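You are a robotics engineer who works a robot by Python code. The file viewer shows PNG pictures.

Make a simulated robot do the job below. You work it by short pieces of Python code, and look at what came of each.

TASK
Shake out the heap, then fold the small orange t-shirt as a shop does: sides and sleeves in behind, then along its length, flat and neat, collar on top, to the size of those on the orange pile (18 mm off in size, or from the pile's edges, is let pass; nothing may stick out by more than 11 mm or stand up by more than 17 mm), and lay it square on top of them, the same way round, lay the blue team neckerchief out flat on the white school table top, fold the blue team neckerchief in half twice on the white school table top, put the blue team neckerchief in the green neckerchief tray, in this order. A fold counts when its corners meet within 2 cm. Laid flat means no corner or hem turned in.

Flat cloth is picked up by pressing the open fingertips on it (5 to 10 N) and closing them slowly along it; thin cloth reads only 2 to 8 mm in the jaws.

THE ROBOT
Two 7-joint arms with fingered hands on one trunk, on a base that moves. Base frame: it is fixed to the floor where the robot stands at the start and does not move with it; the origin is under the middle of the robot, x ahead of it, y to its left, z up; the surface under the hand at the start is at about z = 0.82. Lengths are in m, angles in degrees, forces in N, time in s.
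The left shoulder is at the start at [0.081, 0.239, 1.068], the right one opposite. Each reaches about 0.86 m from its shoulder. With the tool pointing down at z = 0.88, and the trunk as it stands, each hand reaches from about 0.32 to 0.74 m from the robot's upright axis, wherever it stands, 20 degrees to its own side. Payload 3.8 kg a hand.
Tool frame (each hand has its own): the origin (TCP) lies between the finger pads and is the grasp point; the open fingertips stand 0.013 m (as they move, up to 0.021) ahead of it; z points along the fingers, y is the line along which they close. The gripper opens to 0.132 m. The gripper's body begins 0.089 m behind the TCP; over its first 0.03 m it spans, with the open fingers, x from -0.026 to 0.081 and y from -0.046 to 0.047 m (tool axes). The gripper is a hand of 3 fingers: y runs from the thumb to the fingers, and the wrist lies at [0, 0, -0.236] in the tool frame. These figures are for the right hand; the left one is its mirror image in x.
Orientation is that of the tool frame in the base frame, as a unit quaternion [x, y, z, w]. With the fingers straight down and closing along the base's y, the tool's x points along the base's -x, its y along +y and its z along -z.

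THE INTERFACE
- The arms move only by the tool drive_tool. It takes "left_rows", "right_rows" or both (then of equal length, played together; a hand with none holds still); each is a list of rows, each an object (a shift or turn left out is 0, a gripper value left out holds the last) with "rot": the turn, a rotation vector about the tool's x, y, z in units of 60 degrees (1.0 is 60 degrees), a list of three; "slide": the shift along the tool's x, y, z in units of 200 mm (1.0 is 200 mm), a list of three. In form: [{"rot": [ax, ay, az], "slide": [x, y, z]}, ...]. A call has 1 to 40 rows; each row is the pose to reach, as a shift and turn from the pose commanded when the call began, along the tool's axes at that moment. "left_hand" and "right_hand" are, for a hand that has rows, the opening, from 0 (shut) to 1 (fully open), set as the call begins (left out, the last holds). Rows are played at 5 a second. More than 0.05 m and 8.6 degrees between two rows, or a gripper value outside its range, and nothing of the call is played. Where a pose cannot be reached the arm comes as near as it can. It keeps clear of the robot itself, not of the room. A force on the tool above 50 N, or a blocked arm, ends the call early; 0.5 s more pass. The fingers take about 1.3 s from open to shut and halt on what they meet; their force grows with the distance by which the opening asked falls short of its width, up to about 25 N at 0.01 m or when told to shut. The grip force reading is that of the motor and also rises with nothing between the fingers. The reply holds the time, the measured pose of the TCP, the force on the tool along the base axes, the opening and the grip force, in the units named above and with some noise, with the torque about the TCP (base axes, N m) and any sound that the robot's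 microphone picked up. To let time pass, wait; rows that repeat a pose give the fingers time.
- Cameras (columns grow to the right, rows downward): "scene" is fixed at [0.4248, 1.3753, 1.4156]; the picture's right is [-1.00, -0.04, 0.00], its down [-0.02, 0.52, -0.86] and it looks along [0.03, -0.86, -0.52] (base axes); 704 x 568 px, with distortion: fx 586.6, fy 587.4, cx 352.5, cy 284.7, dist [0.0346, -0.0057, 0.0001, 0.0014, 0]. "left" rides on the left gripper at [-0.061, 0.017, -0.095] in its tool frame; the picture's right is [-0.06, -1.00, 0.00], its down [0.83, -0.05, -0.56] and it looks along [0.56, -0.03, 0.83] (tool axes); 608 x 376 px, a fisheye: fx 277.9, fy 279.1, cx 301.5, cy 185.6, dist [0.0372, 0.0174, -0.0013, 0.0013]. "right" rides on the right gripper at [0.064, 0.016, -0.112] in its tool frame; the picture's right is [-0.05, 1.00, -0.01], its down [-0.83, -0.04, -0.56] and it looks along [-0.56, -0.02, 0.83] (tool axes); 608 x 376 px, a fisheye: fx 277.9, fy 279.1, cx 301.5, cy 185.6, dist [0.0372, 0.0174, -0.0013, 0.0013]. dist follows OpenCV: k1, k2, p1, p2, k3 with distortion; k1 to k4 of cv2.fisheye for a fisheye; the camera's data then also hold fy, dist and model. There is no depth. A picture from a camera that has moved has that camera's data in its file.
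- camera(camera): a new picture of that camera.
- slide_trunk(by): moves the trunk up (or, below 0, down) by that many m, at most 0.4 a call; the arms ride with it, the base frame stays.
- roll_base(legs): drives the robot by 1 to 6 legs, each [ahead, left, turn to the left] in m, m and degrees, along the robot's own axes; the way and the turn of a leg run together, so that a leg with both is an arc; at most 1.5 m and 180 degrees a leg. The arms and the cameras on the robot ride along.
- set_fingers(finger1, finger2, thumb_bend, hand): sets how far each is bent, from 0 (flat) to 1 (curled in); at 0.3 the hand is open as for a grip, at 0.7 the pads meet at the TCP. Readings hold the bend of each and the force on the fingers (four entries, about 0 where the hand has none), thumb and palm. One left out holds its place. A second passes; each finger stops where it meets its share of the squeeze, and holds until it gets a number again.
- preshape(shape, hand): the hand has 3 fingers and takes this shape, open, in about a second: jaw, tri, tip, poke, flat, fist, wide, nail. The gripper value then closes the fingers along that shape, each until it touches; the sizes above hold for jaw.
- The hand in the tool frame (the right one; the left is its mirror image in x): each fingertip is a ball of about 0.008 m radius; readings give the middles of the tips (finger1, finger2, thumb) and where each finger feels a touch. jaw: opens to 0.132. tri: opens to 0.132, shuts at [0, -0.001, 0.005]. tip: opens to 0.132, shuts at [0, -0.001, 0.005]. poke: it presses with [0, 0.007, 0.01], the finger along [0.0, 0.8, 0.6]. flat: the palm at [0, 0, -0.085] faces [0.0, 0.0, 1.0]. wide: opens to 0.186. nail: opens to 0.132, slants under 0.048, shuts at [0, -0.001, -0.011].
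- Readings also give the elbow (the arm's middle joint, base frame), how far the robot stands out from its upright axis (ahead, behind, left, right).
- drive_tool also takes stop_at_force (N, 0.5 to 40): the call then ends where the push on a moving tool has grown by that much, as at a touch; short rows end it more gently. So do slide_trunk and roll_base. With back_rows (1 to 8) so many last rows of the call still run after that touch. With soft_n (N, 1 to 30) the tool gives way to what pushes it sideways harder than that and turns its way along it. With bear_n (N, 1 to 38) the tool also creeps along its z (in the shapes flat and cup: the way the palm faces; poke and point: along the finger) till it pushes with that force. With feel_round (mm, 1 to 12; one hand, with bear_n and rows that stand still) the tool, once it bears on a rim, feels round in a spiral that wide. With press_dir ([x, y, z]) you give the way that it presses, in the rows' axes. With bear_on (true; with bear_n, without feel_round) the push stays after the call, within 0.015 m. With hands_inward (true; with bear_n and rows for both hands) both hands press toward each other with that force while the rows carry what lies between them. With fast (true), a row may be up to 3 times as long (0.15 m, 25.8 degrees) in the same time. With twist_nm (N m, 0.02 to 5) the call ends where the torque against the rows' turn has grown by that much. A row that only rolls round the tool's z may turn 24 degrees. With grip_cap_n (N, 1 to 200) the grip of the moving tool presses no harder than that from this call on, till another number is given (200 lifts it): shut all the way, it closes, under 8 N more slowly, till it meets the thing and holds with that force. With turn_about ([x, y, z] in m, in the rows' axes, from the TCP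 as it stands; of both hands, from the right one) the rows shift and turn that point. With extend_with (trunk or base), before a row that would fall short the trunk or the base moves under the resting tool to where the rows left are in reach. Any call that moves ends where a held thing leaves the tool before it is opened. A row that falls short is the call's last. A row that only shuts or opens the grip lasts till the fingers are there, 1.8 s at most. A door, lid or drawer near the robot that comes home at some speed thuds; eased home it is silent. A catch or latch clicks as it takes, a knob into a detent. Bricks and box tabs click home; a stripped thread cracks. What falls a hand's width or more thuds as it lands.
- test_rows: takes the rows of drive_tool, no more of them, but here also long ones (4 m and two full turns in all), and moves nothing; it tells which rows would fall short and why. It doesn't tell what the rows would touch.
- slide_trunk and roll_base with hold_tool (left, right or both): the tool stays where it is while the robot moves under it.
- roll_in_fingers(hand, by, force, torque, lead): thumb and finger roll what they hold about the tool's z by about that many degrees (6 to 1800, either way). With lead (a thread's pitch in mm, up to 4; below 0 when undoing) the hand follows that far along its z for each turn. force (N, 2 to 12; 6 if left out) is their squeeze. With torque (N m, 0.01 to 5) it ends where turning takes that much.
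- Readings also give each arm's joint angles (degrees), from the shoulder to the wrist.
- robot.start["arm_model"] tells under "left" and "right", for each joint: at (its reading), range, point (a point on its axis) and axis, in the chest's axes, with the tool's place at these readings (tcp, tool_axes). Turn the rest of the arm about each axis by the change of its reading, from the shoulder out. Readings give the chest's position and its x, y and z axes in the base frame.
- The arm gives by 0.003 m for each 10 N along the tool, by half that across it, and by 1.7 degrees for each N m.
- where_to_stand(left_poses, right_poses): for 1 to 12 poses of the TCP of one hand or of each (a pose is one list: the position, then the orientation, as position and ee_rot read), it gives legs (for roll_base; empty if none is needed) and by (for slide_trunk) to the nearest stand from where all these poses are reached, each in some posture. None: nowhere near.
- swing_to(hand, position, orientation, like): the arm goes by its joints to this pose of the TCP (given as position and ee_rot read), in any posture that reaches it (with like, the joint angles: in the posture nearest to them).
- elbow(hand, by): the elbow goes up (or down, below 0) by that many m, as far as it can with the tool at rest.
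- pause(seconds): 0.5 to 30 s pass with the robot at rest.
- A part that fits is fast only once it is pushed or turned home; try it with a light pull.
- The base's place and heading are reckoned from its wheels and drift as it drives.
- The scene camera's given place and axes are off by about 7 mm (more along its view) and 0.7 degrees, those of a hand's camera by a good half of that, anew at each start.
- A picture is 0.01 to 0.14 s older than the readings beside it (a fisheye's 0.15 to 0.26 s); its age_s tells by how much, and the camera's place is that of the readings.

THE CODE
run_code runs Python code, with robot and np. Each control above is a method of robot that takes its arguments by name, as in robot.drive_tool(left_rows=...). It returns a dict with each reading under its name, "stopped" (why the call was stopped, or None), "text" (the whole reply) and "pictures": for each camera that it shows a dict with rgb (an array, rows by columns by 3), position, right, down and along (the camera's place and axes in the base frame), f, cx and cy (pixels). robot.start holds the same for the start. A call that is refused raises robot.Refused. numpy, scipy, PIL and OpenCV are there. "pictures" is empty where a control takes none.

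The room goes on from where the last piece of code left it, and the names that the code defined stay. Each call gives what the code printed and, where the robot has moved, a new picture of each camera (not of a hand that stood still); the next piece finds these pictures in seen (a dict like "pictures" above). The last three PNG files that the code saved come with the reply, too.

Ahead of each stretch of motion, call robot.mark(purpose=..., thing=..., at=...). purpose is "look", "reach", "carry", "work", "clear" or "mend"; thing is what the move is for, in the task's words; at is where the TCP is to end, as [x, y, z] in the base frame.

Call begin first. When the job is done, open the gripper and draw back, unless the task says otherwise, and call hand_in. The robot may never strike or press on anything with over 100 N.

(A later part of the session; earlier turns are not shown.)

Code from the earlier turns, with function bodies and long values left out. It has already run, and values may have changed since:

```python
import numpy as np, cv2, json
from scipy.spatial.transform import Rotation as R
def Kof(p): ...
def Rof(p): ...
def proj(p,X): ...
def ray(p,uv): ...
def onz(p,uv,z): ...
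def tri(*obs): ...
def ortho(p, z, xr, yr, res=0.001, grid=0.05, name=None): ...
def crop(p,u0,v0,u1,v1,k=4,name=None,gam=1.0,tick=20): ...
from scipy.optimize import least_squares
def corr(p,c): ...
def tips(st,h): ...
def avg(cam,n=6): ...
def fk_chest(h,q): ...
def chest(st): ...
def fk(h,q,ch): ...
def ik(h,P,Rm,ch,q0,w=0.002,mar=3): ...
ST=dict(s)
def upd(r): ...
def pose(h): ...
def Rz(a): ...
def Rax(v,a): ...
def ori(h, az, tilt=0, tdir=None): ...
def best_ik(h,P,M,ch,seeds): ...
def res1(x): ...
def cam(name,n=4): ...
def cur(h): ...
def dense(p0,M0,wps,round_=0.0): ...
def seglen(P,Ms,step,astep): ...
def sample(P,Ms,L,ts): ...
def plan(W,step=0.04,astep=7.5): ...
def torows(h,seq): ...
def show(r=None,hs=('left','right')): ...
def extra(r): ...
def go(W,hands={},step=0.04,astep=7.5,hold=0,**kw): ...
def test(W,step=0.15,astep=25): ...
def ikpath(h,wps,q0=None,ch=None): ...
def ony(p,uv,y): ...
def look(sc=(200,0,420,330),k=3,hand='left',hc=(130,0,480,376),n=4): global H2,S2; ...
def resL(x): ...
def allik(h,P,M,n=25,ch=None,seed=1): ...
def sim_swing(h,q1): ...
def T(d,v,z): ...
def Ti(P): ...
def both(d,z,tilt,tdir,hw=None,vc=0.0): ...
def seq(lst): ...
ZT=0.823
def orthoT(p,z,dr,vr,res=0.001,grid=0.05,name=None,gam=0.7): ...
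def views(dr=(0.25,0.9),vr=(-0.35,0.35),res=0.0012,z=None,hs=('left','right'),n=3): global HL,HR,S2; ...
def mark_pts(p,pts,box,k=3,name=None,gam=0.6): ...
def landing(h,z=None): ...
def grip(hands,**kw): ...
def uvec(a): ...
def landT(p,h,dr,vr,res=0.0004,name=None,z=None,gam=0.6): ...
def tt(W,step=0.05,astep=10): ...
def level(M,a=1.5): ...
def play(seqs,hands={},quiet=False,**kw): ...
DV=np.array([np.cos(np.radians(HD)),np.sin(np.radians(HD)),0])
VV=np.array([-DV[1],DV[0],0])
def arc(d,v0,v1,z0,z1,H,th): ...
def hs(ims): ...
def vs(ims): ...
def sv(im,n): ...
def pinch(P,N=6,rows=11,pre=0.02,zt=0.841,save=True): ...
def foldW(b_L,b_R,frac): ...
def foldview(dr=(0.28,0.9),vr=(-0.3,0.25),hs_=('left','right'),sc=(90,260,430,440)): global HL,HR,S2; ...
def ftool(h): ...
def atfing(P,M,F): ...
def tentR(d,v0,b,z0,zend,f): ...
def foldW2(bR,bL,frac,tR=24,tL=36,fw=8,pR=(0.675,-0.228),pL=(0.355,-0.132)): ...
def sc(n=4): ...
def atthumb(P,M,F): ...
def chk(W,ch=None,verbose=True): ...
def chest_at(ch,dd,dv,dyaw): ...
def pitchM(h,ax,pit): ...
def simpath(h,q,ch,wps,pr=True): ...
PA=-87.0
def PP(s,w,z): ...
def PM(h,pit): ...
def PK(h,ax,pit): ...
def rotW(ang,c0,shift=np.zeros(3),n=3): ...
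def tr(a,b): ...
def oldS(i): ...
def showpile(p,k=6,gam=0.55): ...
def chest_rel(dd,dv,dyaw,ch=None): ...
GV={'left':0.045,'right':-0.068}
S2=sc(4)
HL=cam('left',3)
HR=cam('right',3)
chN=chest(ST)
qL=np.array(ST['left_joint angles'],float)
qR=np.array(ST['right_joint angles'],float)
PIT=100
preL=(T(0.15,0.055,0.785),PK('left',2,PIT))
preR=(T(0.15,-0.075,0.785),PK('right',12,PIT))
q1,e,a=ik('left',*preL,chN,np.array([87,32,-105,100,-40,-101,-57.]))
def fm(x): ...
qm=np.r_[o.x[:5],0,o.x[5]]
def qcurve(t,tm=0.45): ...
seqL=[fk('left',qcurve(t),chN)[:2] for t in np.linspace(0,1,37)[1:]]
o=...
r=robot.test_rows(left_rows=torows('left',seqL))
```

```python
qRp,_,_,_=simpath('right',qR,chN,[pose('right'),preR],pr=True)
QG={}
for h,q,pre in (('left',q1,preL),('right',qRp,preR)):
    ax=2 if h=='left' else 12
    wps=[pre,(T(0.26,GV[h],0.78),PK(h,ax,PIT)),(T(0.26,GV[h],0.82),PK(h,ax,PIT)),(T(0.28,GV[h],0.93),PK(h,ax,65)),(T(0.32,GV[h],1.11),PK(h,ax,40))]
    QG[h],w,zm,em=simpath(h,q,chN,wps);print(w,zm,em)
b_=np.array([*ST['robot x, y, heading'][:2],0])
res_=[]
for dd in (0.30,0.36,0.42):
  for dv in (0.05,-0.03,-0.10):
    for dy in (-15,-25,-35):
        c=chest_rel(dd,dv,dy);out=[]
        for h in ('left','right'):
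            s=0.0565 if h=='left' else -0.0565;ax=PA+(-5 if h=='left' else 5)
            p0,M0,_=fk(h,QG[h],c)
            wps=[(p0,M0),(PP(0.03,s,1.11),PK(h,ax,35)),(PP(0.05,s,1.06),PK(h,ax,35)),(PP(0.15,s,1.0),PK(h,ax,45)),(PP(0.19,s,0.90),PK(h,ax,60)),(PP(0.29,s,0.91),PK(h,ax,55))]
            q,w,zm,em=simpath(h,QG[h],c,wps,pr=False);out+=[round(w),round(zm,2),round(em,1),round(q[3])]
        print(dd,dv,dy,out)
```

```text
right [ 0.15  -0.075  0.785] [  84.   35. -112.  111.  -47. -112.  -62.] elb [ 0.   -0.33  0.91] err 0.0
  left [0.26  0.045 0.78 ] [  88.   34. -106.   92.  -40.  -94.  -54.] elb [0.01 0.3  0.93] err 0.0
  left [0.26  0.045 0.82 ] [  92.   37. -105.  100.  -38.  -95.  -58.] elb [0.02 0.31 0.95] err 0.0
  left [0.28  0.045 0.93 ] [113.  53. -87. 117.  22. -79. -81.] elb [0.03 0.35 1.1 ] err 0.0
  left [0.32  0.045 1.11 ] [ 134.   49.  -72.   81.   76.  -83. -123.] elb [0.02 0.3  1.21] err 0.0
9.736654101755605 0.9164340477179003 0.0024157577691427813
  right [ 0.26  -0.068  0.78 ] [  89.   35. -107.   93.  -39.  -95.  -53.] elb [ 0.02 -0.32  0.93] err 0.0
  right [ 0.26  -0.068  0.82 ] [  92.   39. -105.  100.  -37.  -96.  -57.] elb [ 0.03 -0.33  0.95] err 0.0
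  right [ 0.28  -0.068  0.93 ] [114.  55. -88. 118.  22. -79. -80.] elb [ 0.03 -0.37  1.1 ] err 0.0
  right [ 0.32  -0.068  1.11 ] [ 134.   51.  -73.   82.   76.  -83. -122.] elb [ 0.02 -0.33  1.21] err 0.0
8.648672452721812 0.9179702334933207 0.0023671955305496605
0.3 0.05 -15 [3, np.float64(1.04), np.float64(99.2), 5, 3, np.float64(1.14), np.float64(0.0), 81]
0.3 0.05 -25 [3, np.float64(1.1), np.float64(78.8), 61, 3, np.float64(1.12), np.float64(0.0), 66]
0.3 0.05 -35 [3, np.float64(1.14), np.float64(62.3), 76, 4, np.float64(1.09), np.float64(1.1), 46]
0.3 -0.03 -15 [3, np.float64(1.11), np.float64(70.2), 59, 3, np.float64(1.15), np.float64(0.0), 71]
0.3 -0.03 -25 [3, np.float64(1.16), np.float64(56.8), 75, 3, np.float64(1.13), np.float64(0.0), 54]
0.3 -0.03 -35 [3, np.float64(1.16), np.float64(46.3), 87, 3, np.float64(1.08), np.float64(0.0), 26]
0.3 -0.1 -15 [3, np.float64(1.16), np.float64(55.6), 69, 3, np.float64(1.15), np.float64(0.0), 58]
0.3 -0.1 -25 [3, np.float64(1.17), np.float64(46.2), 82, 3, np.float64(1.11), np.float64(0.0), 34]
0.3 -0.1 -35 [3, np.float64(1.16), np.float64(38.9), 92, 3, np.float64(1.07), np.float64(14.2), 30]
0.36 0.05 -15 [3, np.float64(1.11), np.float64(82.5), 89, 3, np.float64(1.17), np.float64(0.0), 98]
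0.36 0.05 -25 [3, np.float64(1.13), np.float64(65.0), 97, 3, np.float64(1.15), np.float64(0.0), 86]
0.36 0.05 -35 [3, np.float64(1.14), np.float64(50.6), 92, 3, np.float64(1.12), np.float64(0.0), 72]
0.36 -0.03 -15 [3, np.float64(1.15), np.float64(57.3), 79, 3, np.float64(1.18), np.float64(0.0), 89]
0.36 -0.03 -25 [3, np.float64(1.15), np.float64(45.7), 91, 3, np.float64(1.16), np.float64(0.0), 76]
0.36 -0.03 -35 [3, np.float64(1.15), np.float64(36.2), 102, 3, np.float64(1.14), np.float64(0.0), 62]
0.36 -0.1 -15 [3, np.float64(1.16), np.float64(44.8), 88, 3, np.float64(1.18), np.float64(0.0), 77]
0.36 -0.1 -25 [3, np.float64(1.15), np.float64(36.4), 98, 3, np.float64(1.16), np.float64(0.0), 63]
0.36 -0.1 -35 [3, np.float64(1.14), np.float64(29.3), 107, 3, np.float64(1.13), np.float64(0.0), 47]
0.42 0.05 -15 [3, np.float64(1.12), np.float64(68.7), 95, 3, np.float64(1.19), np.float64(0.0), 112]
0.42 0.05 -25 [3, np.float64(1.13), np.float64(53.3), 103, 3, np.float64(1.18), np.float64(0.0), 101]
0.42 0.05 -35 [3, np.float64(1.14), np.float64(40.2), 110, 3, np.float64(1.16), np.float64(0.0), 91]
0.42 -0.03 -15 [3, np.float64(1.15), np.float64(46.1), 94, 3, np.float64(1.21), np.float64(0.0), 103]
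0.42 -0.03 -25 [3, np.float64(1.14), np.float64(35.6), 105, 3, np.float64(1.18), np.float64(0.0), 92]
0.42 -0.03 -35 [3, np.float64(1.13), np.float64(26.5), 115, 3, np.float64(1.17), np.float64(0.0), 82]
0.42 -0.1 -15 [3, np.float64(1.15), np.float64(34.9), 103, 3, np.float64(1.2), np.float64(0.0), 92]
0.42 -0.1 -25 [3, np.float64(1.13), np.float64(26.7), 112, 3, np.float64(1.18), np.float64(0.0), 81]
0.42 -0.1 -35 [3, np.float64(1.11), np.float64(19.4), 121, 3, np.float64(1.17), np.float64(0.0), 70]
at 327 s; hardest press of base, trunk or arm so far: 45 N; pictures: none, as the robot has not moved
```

```python
for ax in (7,-5,-15,-25):
  for pit in (85,92,100):
    for rl in (0,12,-12):
        M=PK('left',ax,pit)@Rz(rl)
        wps=[pose('left'),(T(0.18,0.05,0.86),PK('left',ax,50)),(T(0.21,0.05,0.775),PK('left',ax,pit-8)@Rz(rl)),(T(0.262,0.045,0.785),M),(T(0.262,0.045,0.82),M)]
        q,w,zm,em=simpath('left',qL,chN,wps,pr=False)
        t=tt({'left':wps[1:]})[0][:110]
        print(ax,pit,rl,q.round(0),'%.1f'%em,t)
```

```text
7 85 0 [ 131.   15. -144.  106. -161.   94.  162.] 2.7 every row is in reach
7 85 12 [ 131.   15. -144.  106. -161.   94.  150.] 2.7 every row is in reach
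7 85 -12 [ 130.   17. -140.  105. -161.   94.  169.] 4.4 every row is in reach
7 92 0 [ 128.   12. -144.  101. -161.  101.  163.] 5.5 every row is in reach
7 92 12 [ 128.   12. -144.  101. -161.  101.  151.] 5.5 every row is in reach
7 92 -12 [ 127.   14. -141.  101. -161.  101.  169.] 6.7 left hand would fall short: row 11, 12 (row 11: joint 5, 7 at its end (1 is at the shoulder); short by 0.04 m 
7 100 0 [ 124.   10. -144.   96. -161.  107.  162.] 8.9 left hand would fall short: row 12, 13 (row 12: joint 3, 5 at its end (1 is at the shoulder); short by 0.031 m
7 100 12 [ 124.   10. -144.   96. -161.  107.  150.] 8.9 left hand would fall short: row 12, 13 (row 12: joint 3, 5 at its end (1 is at the shoulder); short by 0.028 m
7 100 -12 [ 123.    9. -144.   94. -161.  107.  169.] 9.7 left hand would fall short: row 11, 12, 13 (row 11: joint 5, 7 at its end (1 is at the shoulder); short by 0.0
-5 85 0 [ 134.   15. -144.  108. -161.   90.  161.] 16.1 left hand would fall short: row 9, 10, 11, 12 (row 9: joint 5 at its end (1 is at the shoulder); short by 0.02
-5 85 12 [ 134.   15. -144.  108. -161.   90.  149.] 16.1 left hand would fall short: row 9, 10, 11, 12 (row 9: joint 3, 5 at its end (1 is at the shoulder); short by 0
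-5 85 -12 [ 135.   16. -144.  108. -161.   89.  169.] 14.8 left hand would fall short: row 9, 10, 11, 12 (row 9: joint 5 at its end (1 is at the shoulder); short by 0.03
-5 92 0 [ 131.   13. -144.  105. -161.   97.  163.] 19.0 left hand would fall short: row 8, 9, 10, 11, 12 (row 8: joint 5 at its end (1 is at the shoulder); short by 0
-5 92 12 [ 131.   13. -144.  105. -161.   97.  151.] 19.0 left hand would fall short: row 9, 10, 11, 12, 13 (row 9: joint 3, 5 at its end (1 is at the shoulder); short 
-5 92 -12 [ 131.   13. -144.  104. -161.   96.  169.] 18.0 left hand would fall short: row 9, 10, 11, 12, 13 (row 9: joint 5 at its end (1 is at the shoulder); short by 
-5 100 0 [ 127.   10. -144.  100. -161.  104.  164.] 22.0 left hand would fall short: row 8, 9, 10, 11, 12, 13 (row 8: joint 5 at its end (1 is at the shoulder); short 
-5 100 12 [ 127.   10. -144.  100. -161.  104.  152.] 22.0 left hand would fall short: row 9, 10, 11, 12, 13 (row 9: joint 3, 5 at its end (1 is at the shoulder); short 
-5 100 -12 [ 127.   10. -144.   99. -161.  103.  169.] 21.9 left hand would fall short: row 8, 9, 10, 11, 12, 13 (row 8: joint 5 at its end (1 is at the shoulder); short 
-15 85 0 [  34.  -16.    6.  110. -154.   37.  -42.] 7.2 left hand would fall short: row 9, 10, 11, 12 (row 9: joint 5 at its end (1 is at the shoulder); short by 0.03
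-15 85 12 [  34.  -16.    6.  110. -155.   36.  -53.] 7.8 left hand would fall short: row 8, 9, 10, 11, 12 (row 8: joint 5 at its end (1 is at the shoulder); short by 0
-15 85 -12 [  34.  -16.    6.  110. -154.   37.  -30.] 6.7 left hand would fall short: row 8, 9, 10, 11, 12 (row 8: joint 5 at its end (1 is at the shoulder); short by 0
-15 92 0 [  32.   -9.    0.  106. -145.   23.  -44.] 8.8 left hand would fall short: row 9, 10, 11, 12, 13 (row 9: joint 5 at its end (1 is at the shoulder); short by 
-15 92 12 [  32.   -8.   -1.  106. -146.   23.  -53.] 9.6 left hand would fall short: row 9, 10, 11, 12, 13 (row 9: joint 5 at its end (1 is at the shoulder); short by 
-15 92 -12 [  32.  -10.    1.  106. -143.   24.  -34.] 8.0 left hand would fall short: row 9, 10, 11, 12, 13 (row 9: joint 5 at its end (1 is at the shoulder); short by 
-15 100 0 [  32.  -15.    7.  100. -107.   22.  -86.] 9.5 left hand would fall short: row 8, 9, 10, 11, 12, 13 (row 8: joint 5 at its end (1 is at the shoulder); short 
-15 100 12 [  32.  -15.    7.  100. -107.   23.  -98.] 10.5 left hand would fall short: row 9, 10, 11, 12, 13, 14 (row 9: joint 5 at its end (1 is at the shoulder); short
-15 100 -12 [  32.  -14.    6.  100. -107.   22.  -74.] 8.5 left hand would fall short: row 9, 10, 11, 12, 13, 14 (row 9: joint 5 at its end (1 is at the shoulder); short
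-25 85 0 [  38.   19.  -15.  108. -156.   27.   -4.] 0.1 every row is in reach
-25 85 12 [  37.   16.  -12.  108. -152.   28.  -23.] 0.1 every row is in reach
-25 85 -12 [  38.   21.  -16.  108. -158.   26.   12.] 0.0 every row is in reach
-25 92 0 [  37.   20.  -17.  104. -154.   14.   -5.] 0.1 every row is in reach
-25 92 12 [  36.   17.  -14.  104. -145.   16.  -29.] 0.7 every row is in reach
-25 92 -12 [  37.   21.  -18.  104. -157.   13.   11.] 0.0 every row is in reach
-25 100 0 [  37.   22.  -20.   98. -155.   -1.   -3.] 0.2 every row is in reach
-25 100 12 [  37.   22.  -20.   98. -149.   -1.  -21.] 1.1 every row is in reach
-25 100 -12 [  37.   22.  -20.   98. -158.   -1.   12.] 0.1 every row is in reach
at 327 s; hardest press of base, trunk or arm so far: 45 N; pictures: scene
```

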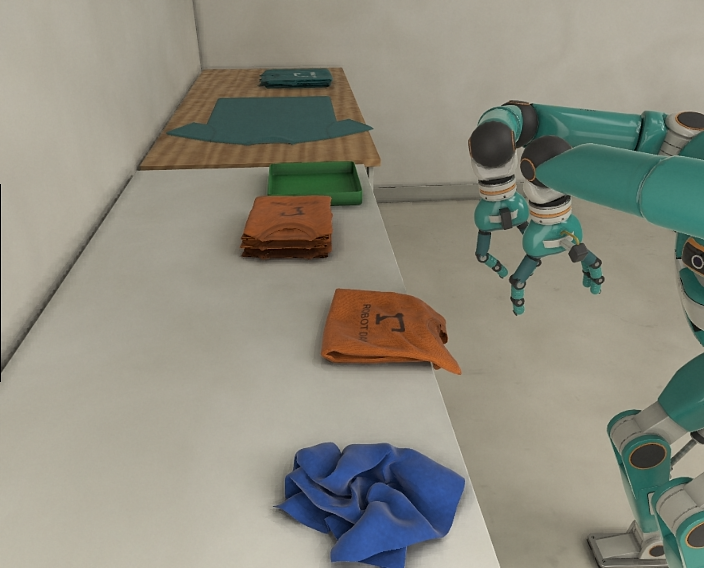

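```python
def ML_(pit,ax=10,rl=5): return PK('left',ax,pit)@Rz(rl*min(1,max(0,(pit-45)/40)))
def MR_(pit,ax=16): return PK('right',ax,pit)
GV={'left':0.045,'right':-0.068}
W={'left':[(T(0.15,0.05,0.87),ML_(42)),(T(0.185,0.045,0.775),ML_(80))],'right':[(T(0.15,-0.08,0.87),MR_(42)),(T(0.185,-0.078,0.775),MR_(84))]}
W2={'left':W['left']+[(T(0.262,0.045,0.785),ML_(88)),(T(0.262,0.045,0.825),ML_(88))],'right':W['right']+[(T(0.262,-0.068,0.785),MR_(94)),(T(0.262,-0.068,0.825),MR_(92))]}
print(tt(W2));chk(W)
```

```text
['every row is in reach']
left ok margins [36. 38. 10. 14.  3.  9. 17.] q4max 130 |q6|min 74 elbow zmin 1.074 err 0.0 end [ 122.   15. -137.  113. -161.  106.  155.]
right BAD margins [57. 69. 46.  8. 64. 18. 69.] q4max 136 |q6|min 87 elbow zmin 0.933 err 0.0 end [  84.   46. -101.  118.  -34.  -93.  -67.]
at 327 s; hardest press of base, trunk or arm so far: 45 N; pictures: scene
```

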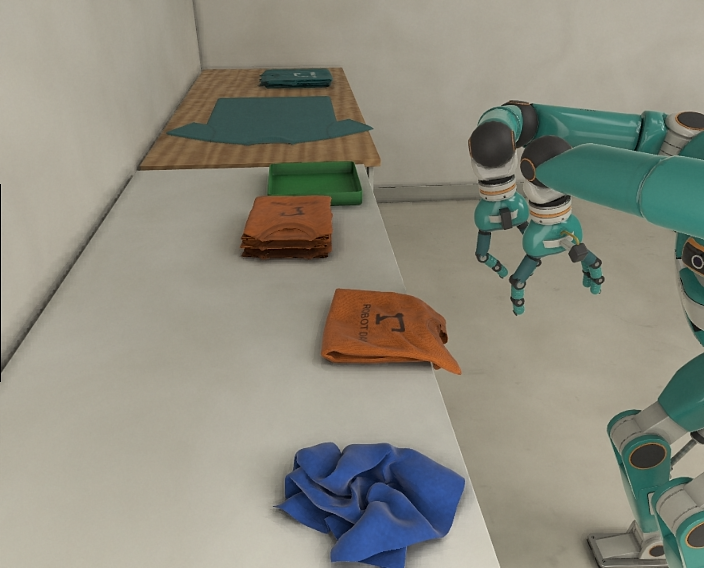

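```python
W={'left':[(T(0.175,0.05,0.89),ML_(42)),(T(0.185,0.045,0.775),ML_(80))],'right':[(T(0.175,-0.08,0.89),MR_(42)),(T(0.185,-0.078,0.775),MR_(84))]}
print(tt(W))
robot.mark(purpose='reach',thing='small orange t-shirt',at=[float(x) for x in T(0.262,0.045,0.82)])
r=go(W,step=0.035,astep=7.5)
if not r['stopped']:
    for h in ('left','right'): r=upd(robot.set_fingers(finger1=0.69,finger2=0.69,thumb_bend=0.25,hand=h))
S2=sc(4);HL=cam('left',3);HR=cam('right',3)
sv(vs([crop(HL,0,0,608,376,2,None,0.6,50),crop(HR,0,0,608,376,2,None,0.6,50)]),'b.png')
for h in ('left','right'): print(h,Ti(pose(h)[0]).round(3),[Ti(t).round(3) for t in tips(ST,h)],ST[h+'_joint angles'])
```

```text
['every row is in reach']
  > left joints allow a turn about the tool's z of: [340.0, -20.0]
  > right joints allow a turn about the tool's z of: [330.0, -150.0]
  > hardest press of base, trunk or arm so far: 45 N
  > stops so far: 1
left [0.2308 0.5595 0.7752] z [ 0.97  0.17 -0.17] y [-0.18  0.04 -0.98] w 0.11 gf 0.0 F [0.3, -0.3, 0.0] q [120.6, 17.2, -134.8, 112.8, -163.7, 107.1, 152.2]
right [0.2447 0.4372 0.7755] z [ 0.96  0.27 -0.1 ] y [-0.1  -0.03 -0.99] w 0.0294 gf 0.1 F [-2.9, -1.5, -1.2] q [82.9, 45.6, -99.7, 118.2, -34.2, -92.5, -67.2]
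left [0.185 0.045 0.775] [array([0.188, 0.058, 0.765]), array([0.188, 0.035, 0.764]), array([0.201, 0.04 , 0.856])] [120.6, 17.4, -134.6, 112.9, -163.5, 106.9, 152.0]
right [ 0.185 -0.078  0.775] [array([ 0.19 , -0.09 ,  0.765]), array([ 0.187, -0.065,  0.765]), array([ 0.197, -0.076,  0.839])] [83.0, 45.6, -99.6, 118.1, -34.0, -92.3, -67.3]
at 333 s; hardest press of base, trunk or arm so far: 45 N; pictures: scene, right, left, b.png
```

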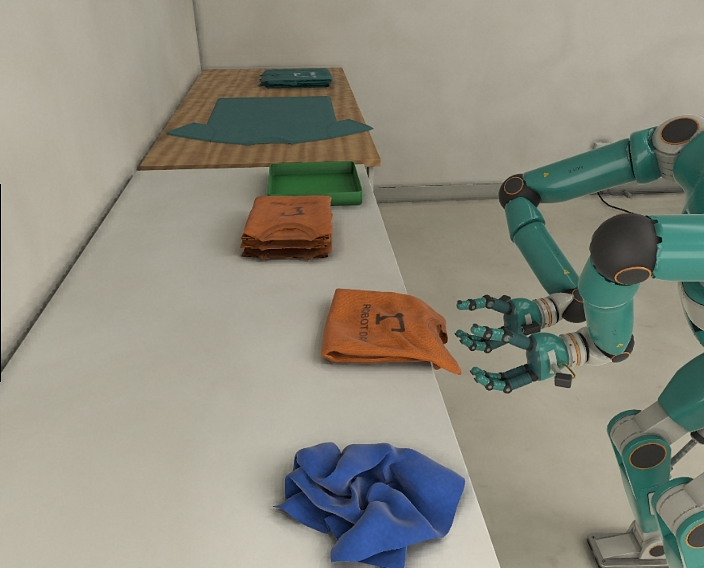

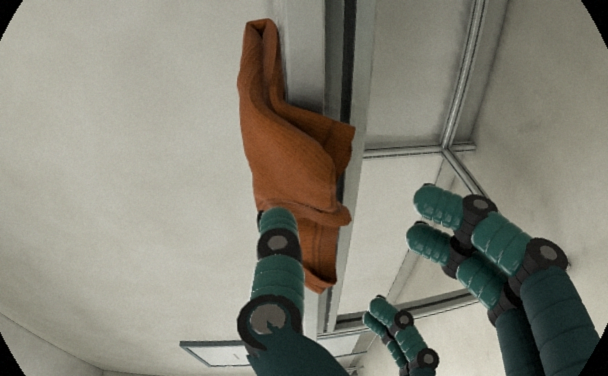

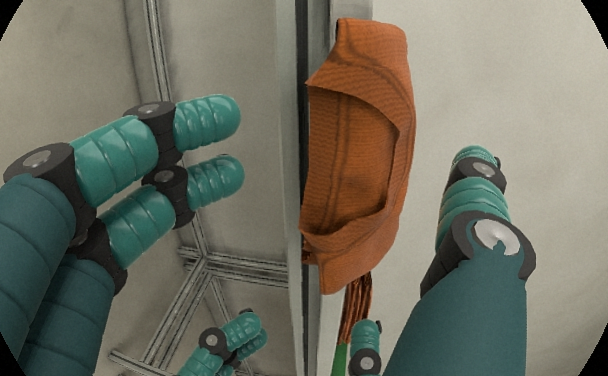

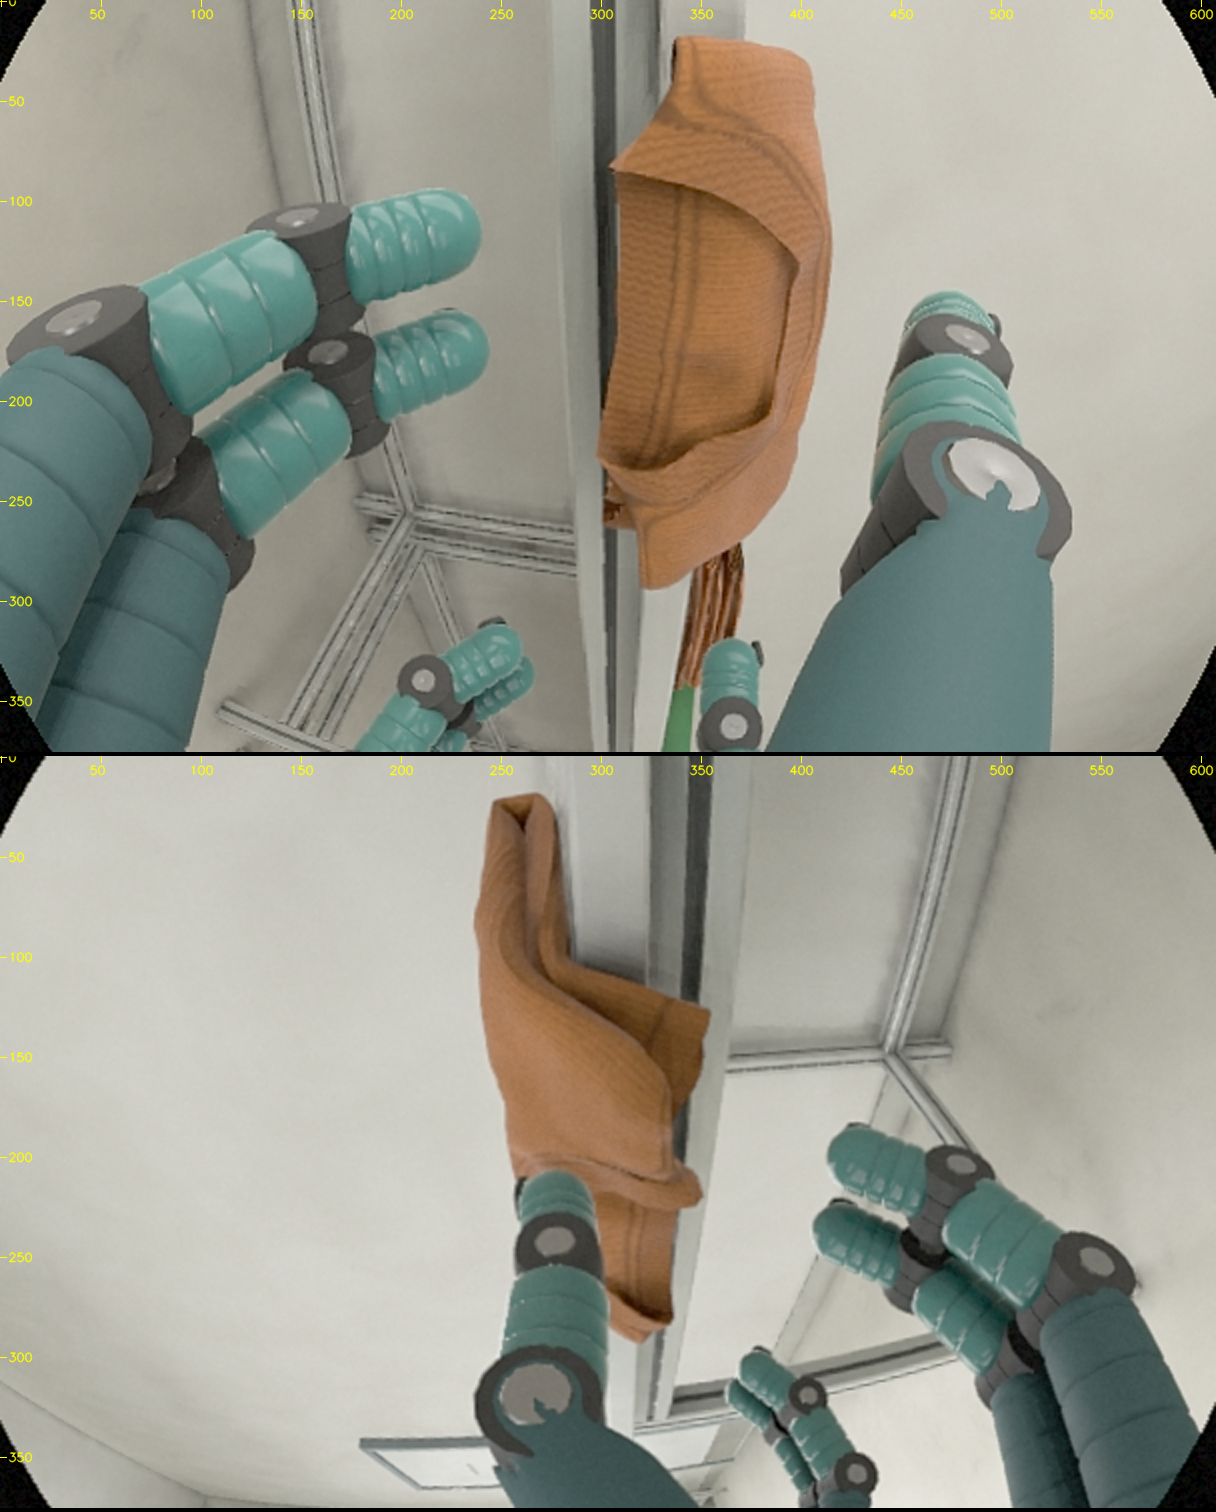

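```python
def ond(p,uv,d):
    r=ray(p,uv)[0];o=p['position'];t=(d-Ti(o)[0])/(r@DV);return Ti(o+t*r)
def onv(p,uv,v):
    r=ray(p,uv)[0];o=p['position'];t=(v-Ti(o)[1])/(r@VV);return Ti(o+t*r)
print(Ti(HL['position']),Ti(HR['position']))
for n,obs in [('hemR',[(HR,(354,127)),(HL,(302,260))]),('Rneck',[(HR,(350,221)),(HL,(299,227))]),('Lneck',[(HR,(336,281)),(HL,(304,82))]),('Rsh',[(HR,(333,172)),(HL,(322,292))]),('Lsh',[(HR,(320,292)),(HL,(338,20))])]:
    X,e=tri(*obs);print(n,Ti(X).round(3),e)
for u in (285,324,343,352,372): print('R',u,ond(HR,(u,40),0.279).round(3),ond(HR,(u,40),0.30).round(3))
for u in (371,329,306,297,276): print('L',u,ond(HL,(u,8),0.279).round(3),ond(HL,(u,8),0.30).round(3))
print('bend R',ond(HR,(286,100),0.279).round(3), 'hemR at v',[onv(HR,(354,127),v).round(3) for v in (-0.085,-0.095,-0.105)])
crop(HR,220,0,400,300,4,'a.png',0.5,20);crop(HL,260,0,440,310,4,'b.png',0.5,20);crop(S2,400,280,520,400,8,'c.png',0.6,10)
print([Ti(tri((S2,a),(HL,b))[0]).round(3) for a,b in [((460,373),(338,20)),((446,342),(299,227))]])
for h in ('left','right'): print(h,[np.round(proj(S2,np.array(t)),1) for t in tips(ST,h)])
```

```text
[0.1054 0.0838 0.8108] [ 0.1113 -0.1764  0.826 ]
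hemR [ 0.263 -0.085  0.778] [0.0006, 0.0006]
Rneck [ 0.235 -0.025  0.783] [0.0006, 0.0006]
Lneck [0.234 0.061 0.788] [0.0005, 0.0005]
Rsh [ 0.228 -0.078  0.799] [0.0004, 0.0004]
Lsh [0.239 0.089 0.803] [0.0, 0.0]
R 285 [ 0.279 -0.139  0.819] [ 0.3   -0.134  0.818]
R 324 [ 0.279 -0.138  0.796] [ 0.3   -0.133  0.792]
R 343 [ 0.279 -0.137  0.784] [ 0.3   -0.133  0.779]
R 352 [ 0.279 -0.137  0.779] [ 0.3   -0.132  0.773]
R 372 [ 0.279 -0.137  0.766] [ 0.3   -0.133  0.759]
L 371 [0.279 0.099 0.819] [0.3  0.1  0.82]
L 329 [0.279 0.098 0.795] [0.3   0.1   0.793]
L 306 [0.279 0.098 0.782] [0.3   0.1   0.778]
L 297 [0.279 0.099 0.776] [0.3   0.1   0.772]
L 276 [0.279 0.099 0.763] [0.3   0.101 0.758]
bend R [ 0.279 -0.1    0.821] hemR at v [array([ 0.262, -0.085,  0.779]), array([ 0.246, -0.095,  0.784]), array([ 0.229, -0.105,  0.789])]
[array([0.231, 0.088, 0.804]), array([ 0.229, -0.023,  0.786])]
left [array([[478.2, 379.4]]), array([[474.6, 371.8]]), array([[473.8, 330.8]])]
right [array([[456.3, 331.2]]), array([[460.9, 338.8]]), array([[457.7, 303.3]])]
at 333 s; hardest press of base, trunk or arm so far: 45 N; pictures: a.png, b.png, c.png
```

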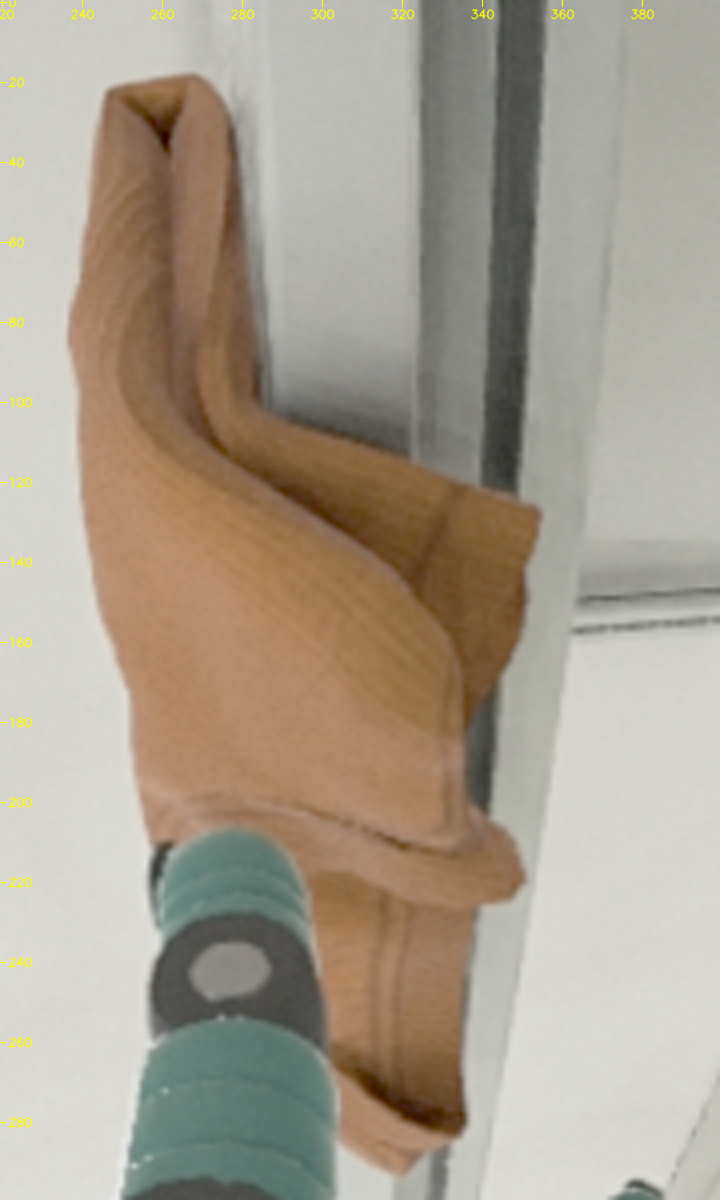

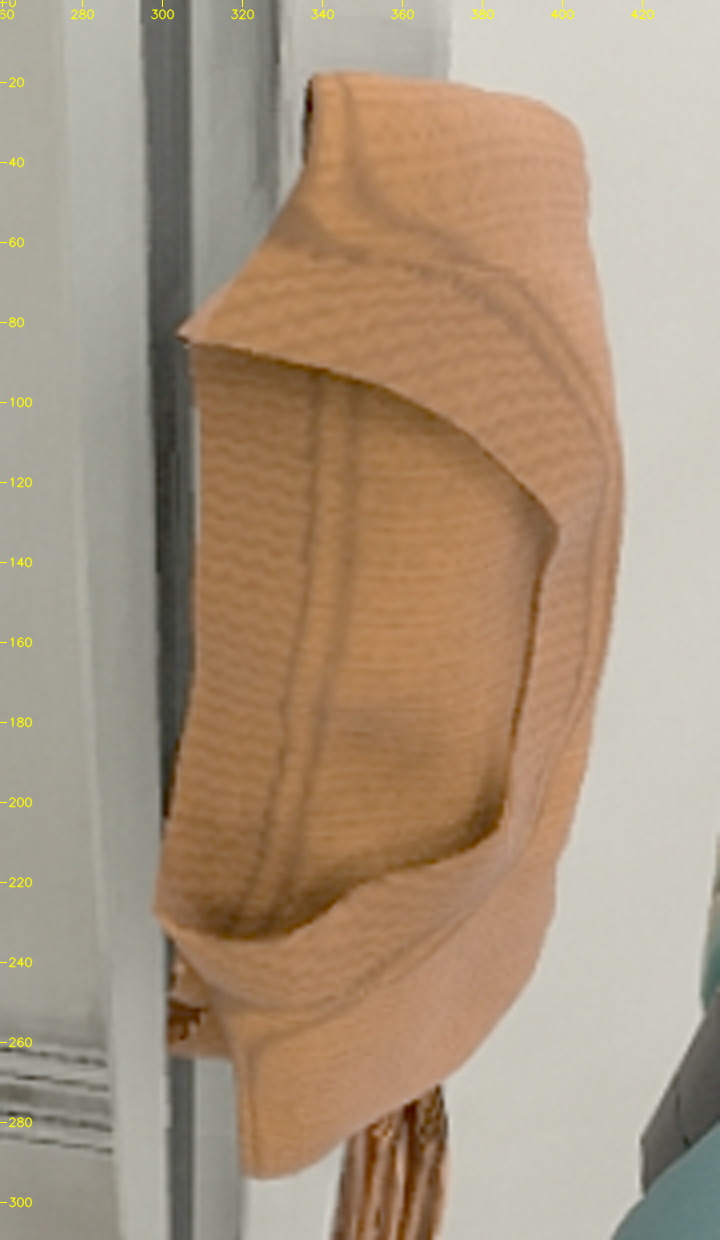

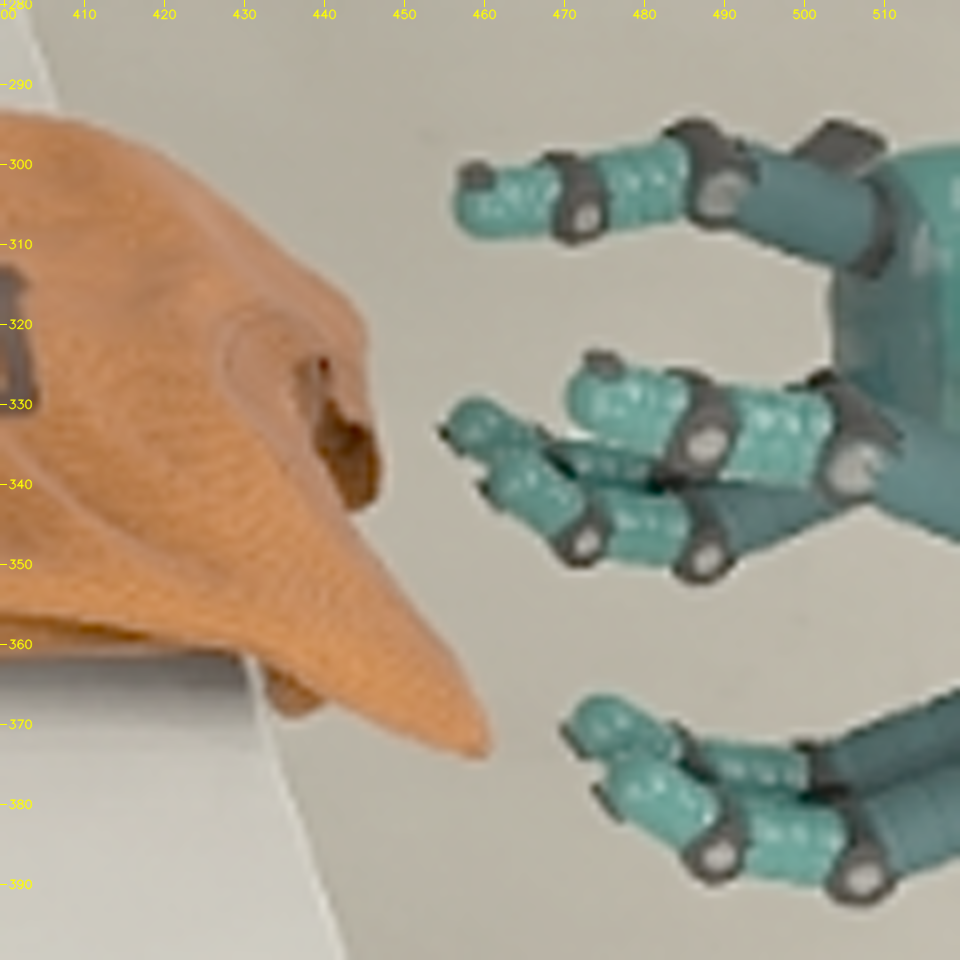

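```python
r=upd(robot.camera(camera='left'));print(ST['right_bend'],ST['left_bend'],ftool('right').round(3),ftool('left').round(3))
if ST['right_bend'][2]>0.29:
    r=upd(robot.set_fingers(thumb_bend=0.22,hand='right'));print(ST['right_bend'])
FFs=ftool('right')
W={'left':[(T(0.255,0.047,0.779),ML_(86))],'right':[(T(0.255,-0.064,0.773),MR_(94))]}
print(tt(W))
r=go(W,step=0.02,stop_at_force=6)
S2=sc(4);HL=cam('left',3);HR=cam('right',3)
sv(vs([crop(HL,0,0,608,376,2,None,0.5,50),crop(HR,0,0,608,376,2,None,0.5,50)]),'b.png');crop(S2,400,280,520,400,8,'c.png',0.6,10)
for h in ('left','right'): print(h,Ti(pose(h)[0]).round(3),[Ti(t).round(3) for t in tips(ST,h)],ST[h+'_joint angles'])
```

```text
[0.69, 0.69, 0.36] [0.69, 0.69, 0.31] [[ 0.012  0.009  0.004]
 [-0.013  0.01   0.006]
 [-0.001 -0.065  0.006]] [[-0.012  0.01   0.006]
 [ 0.012  0.01   0.004]
 [-0.    -0.083  0.001]]
[0.69, 0.69, 0.29]
['every row is in reach']
  > left joints allow a turn about the tool's z of: [330.0, -10.0]
  > right joints allow a turn about the tool's z of: [300.0, -150.0]
  > hardest press of base, trunk or arm so far: 45 N
  > stops so far: 1
left [0.2999 0.5693 0.7797] z [ 0.98  0.17 -0.07] y [-0.08  0.07 -0.99] w 0.0792 gf 0.1 F [-0.2, -0.1, 0.2] q [122.0, 14.9, -140.7, 99.6, -164.4, 98.6, 153.7]
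right [0.3129 0.4602 0.7732] z [0.96 0.28 0.07] y [ 0.07  0.02 -1.  ] w 0.0825 gf 0.1 F [-0.1, -0.5, -0.1] q [84.2, 39.9, -99.5, 98.8, -41.5, -85.7, -59.1]
left [0.255 0.046 0.78 ] [array([0.259, 0.059, 0.771]), array([0.259, 0.036, 0.769]), array([0.261, 0.039, 0.863])] [122.0, 14.9, -140.7, 99.6, -164.4, 98.6, 153.7]
right [ 0.254 -0.063  0.773] [array([ 0.261, -0.075,  0.764]), array([ 0.258, -0.05 ,  0.764]), array([ 0.246, -0.065,  0.86 ])] [84.2, 39.9, -99.5, 98.8, -41.5, -85.7, -59.1]
at 337 s; hardest press of base, trunk or arm so far: 45 N; pictures: scene, right, left, b.png, c.png
```

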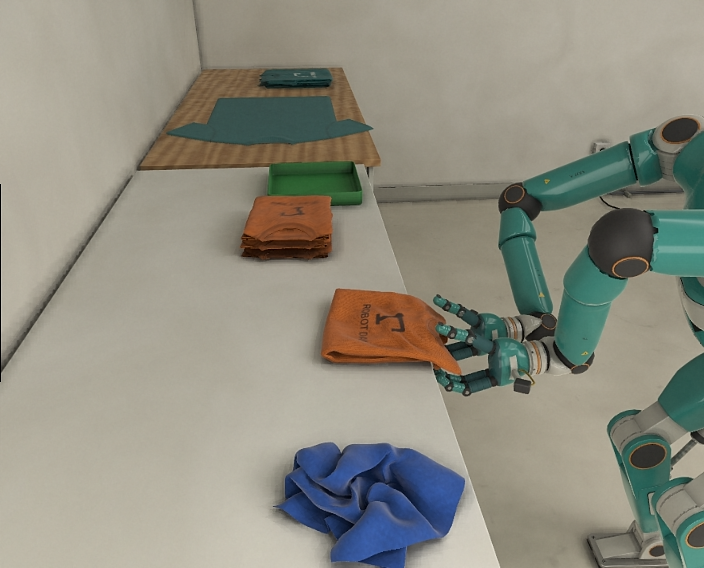

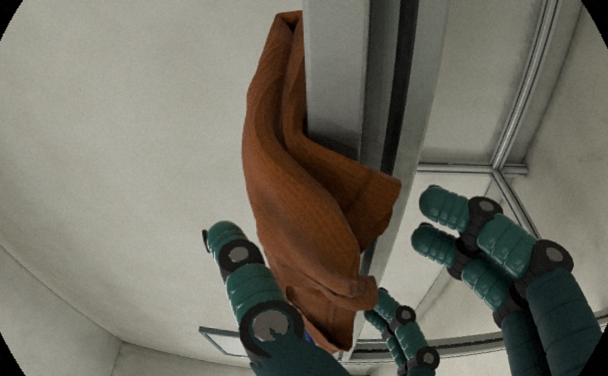

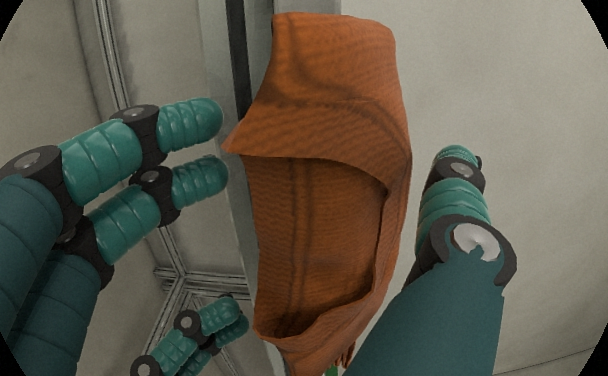

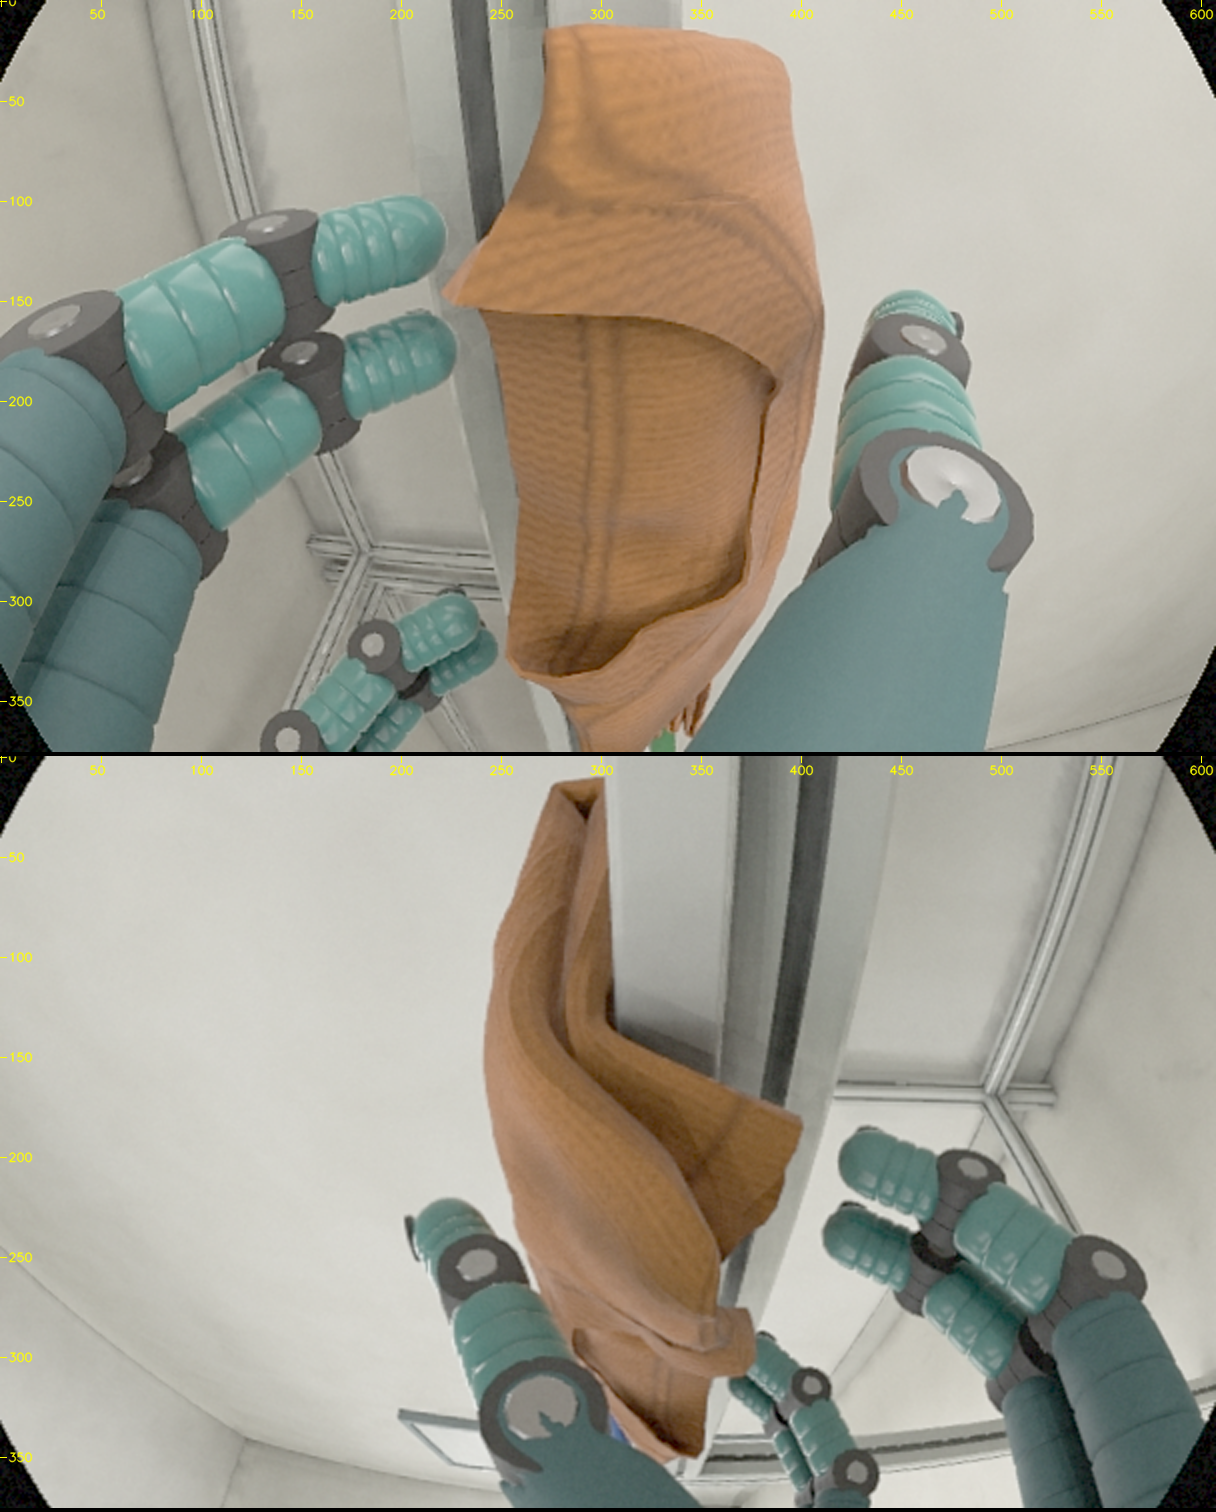

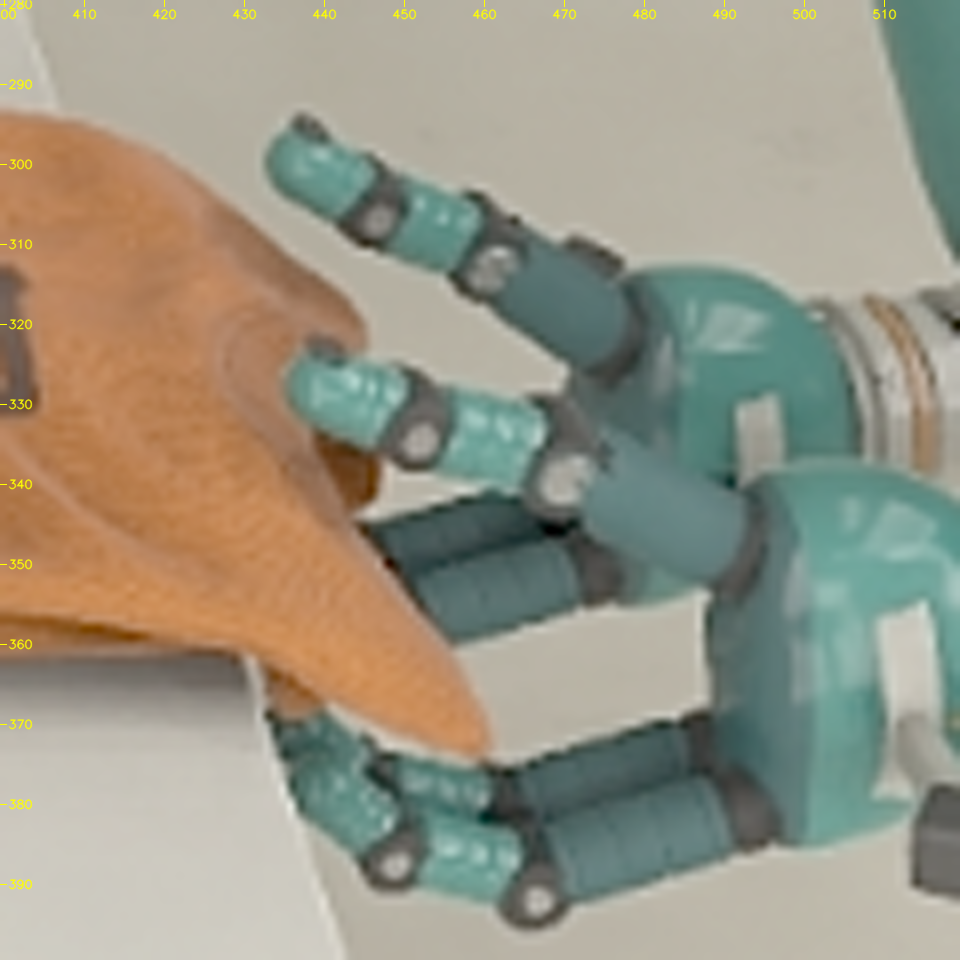

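```python
for d in (0.28,0.285,0.29,0.295):
    print(d,'R',ond(HR,(303,40),d).round(4),ond(HR,(368,40),d).round(4),'L',ond(HL,(340,6),d).round(4),ond(HL,(273,6),d).round(4))
print('hem R',[onv(HR,(400,183),v).round(3) for v in (-0.08,-0.085,-0.09)], 'hem R2',[onv(HR,(388,228),v).round(3) for v in (-0.075,-0.06)])
print('left edge',Ti(onz(S2,(429,361.5),0.826)).round(3),[Ti(onz(S2,(436,369),z)).round(3) for z in (0.79,0.80,0.81)])
for h in ('left','right'): print(h,[np.round(proj(S2,np.array(t)),1) for t in tips(ST,h)])
print(ST['left_fingertips'],ST['left_finger forces'])
```

```text
0.28 R [ 0.28   -0.139   0.8198] [ 0.28   -0.1389  0.7958] L [0.28   0.095  0.8204] [0.28   0.0962 0.7959]
0.285 R [ 0.285  -0.1379  0.8203] [ 0.285  -0.1378  0.7951] L [0.285  0.0955 0.8206] [0.285  0.0966 0.795 ]
0.29 R [ 0.29   -0.1367  0.8207] [ 0.29   -0.1366  0.7944] L [0.29   0.0959 0.8209] [0.29   0.0971 0.7942]
0.295 R [ 0.295  -0.1355  0.8211] [ 0.295  -0.1354  0.7937] L [0.295  0.0963 0.8212] [0.295  0.0976 0.7934]
hem R [array([ 0.267, -0.08 ,  0.778]), array([ 0.262, -0.085,  0.78 ]), array([ 0.256, -0.09 ,  0.782])] hem R2 [array([ 0.245, -0.075,  0.786]), array([ 0.257, -0.06 ,  0.782])]
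left edge [[0.283 0.078 0.826]] [array([[0.263, 0.053, 0.79 ]]), array([[0.267, 0.066, 0.8  ]]), array([[0.27 , 0.078, 0.81 ]])]
left [array([[438.4, 379.8]]), array([[435.5, 372.3]]), array([[438.8, 329.2]])]
right [array([[421.8, 338. ]]), array([[425.9, 345.8]]), array([[434. , 298.1]])]
[[-0.0116, 0.0096, 0.0057], [0.0116, 0.0097, 0.0045], [0.0004, -0.0834, -0.0001]] [0.1, 0.0, 0.1, 0.0, 0.0, 0.0]
at 337 s; hardest press of base, trunk or arm so far: 45 N; pictures: none, as the robot has not moved
```

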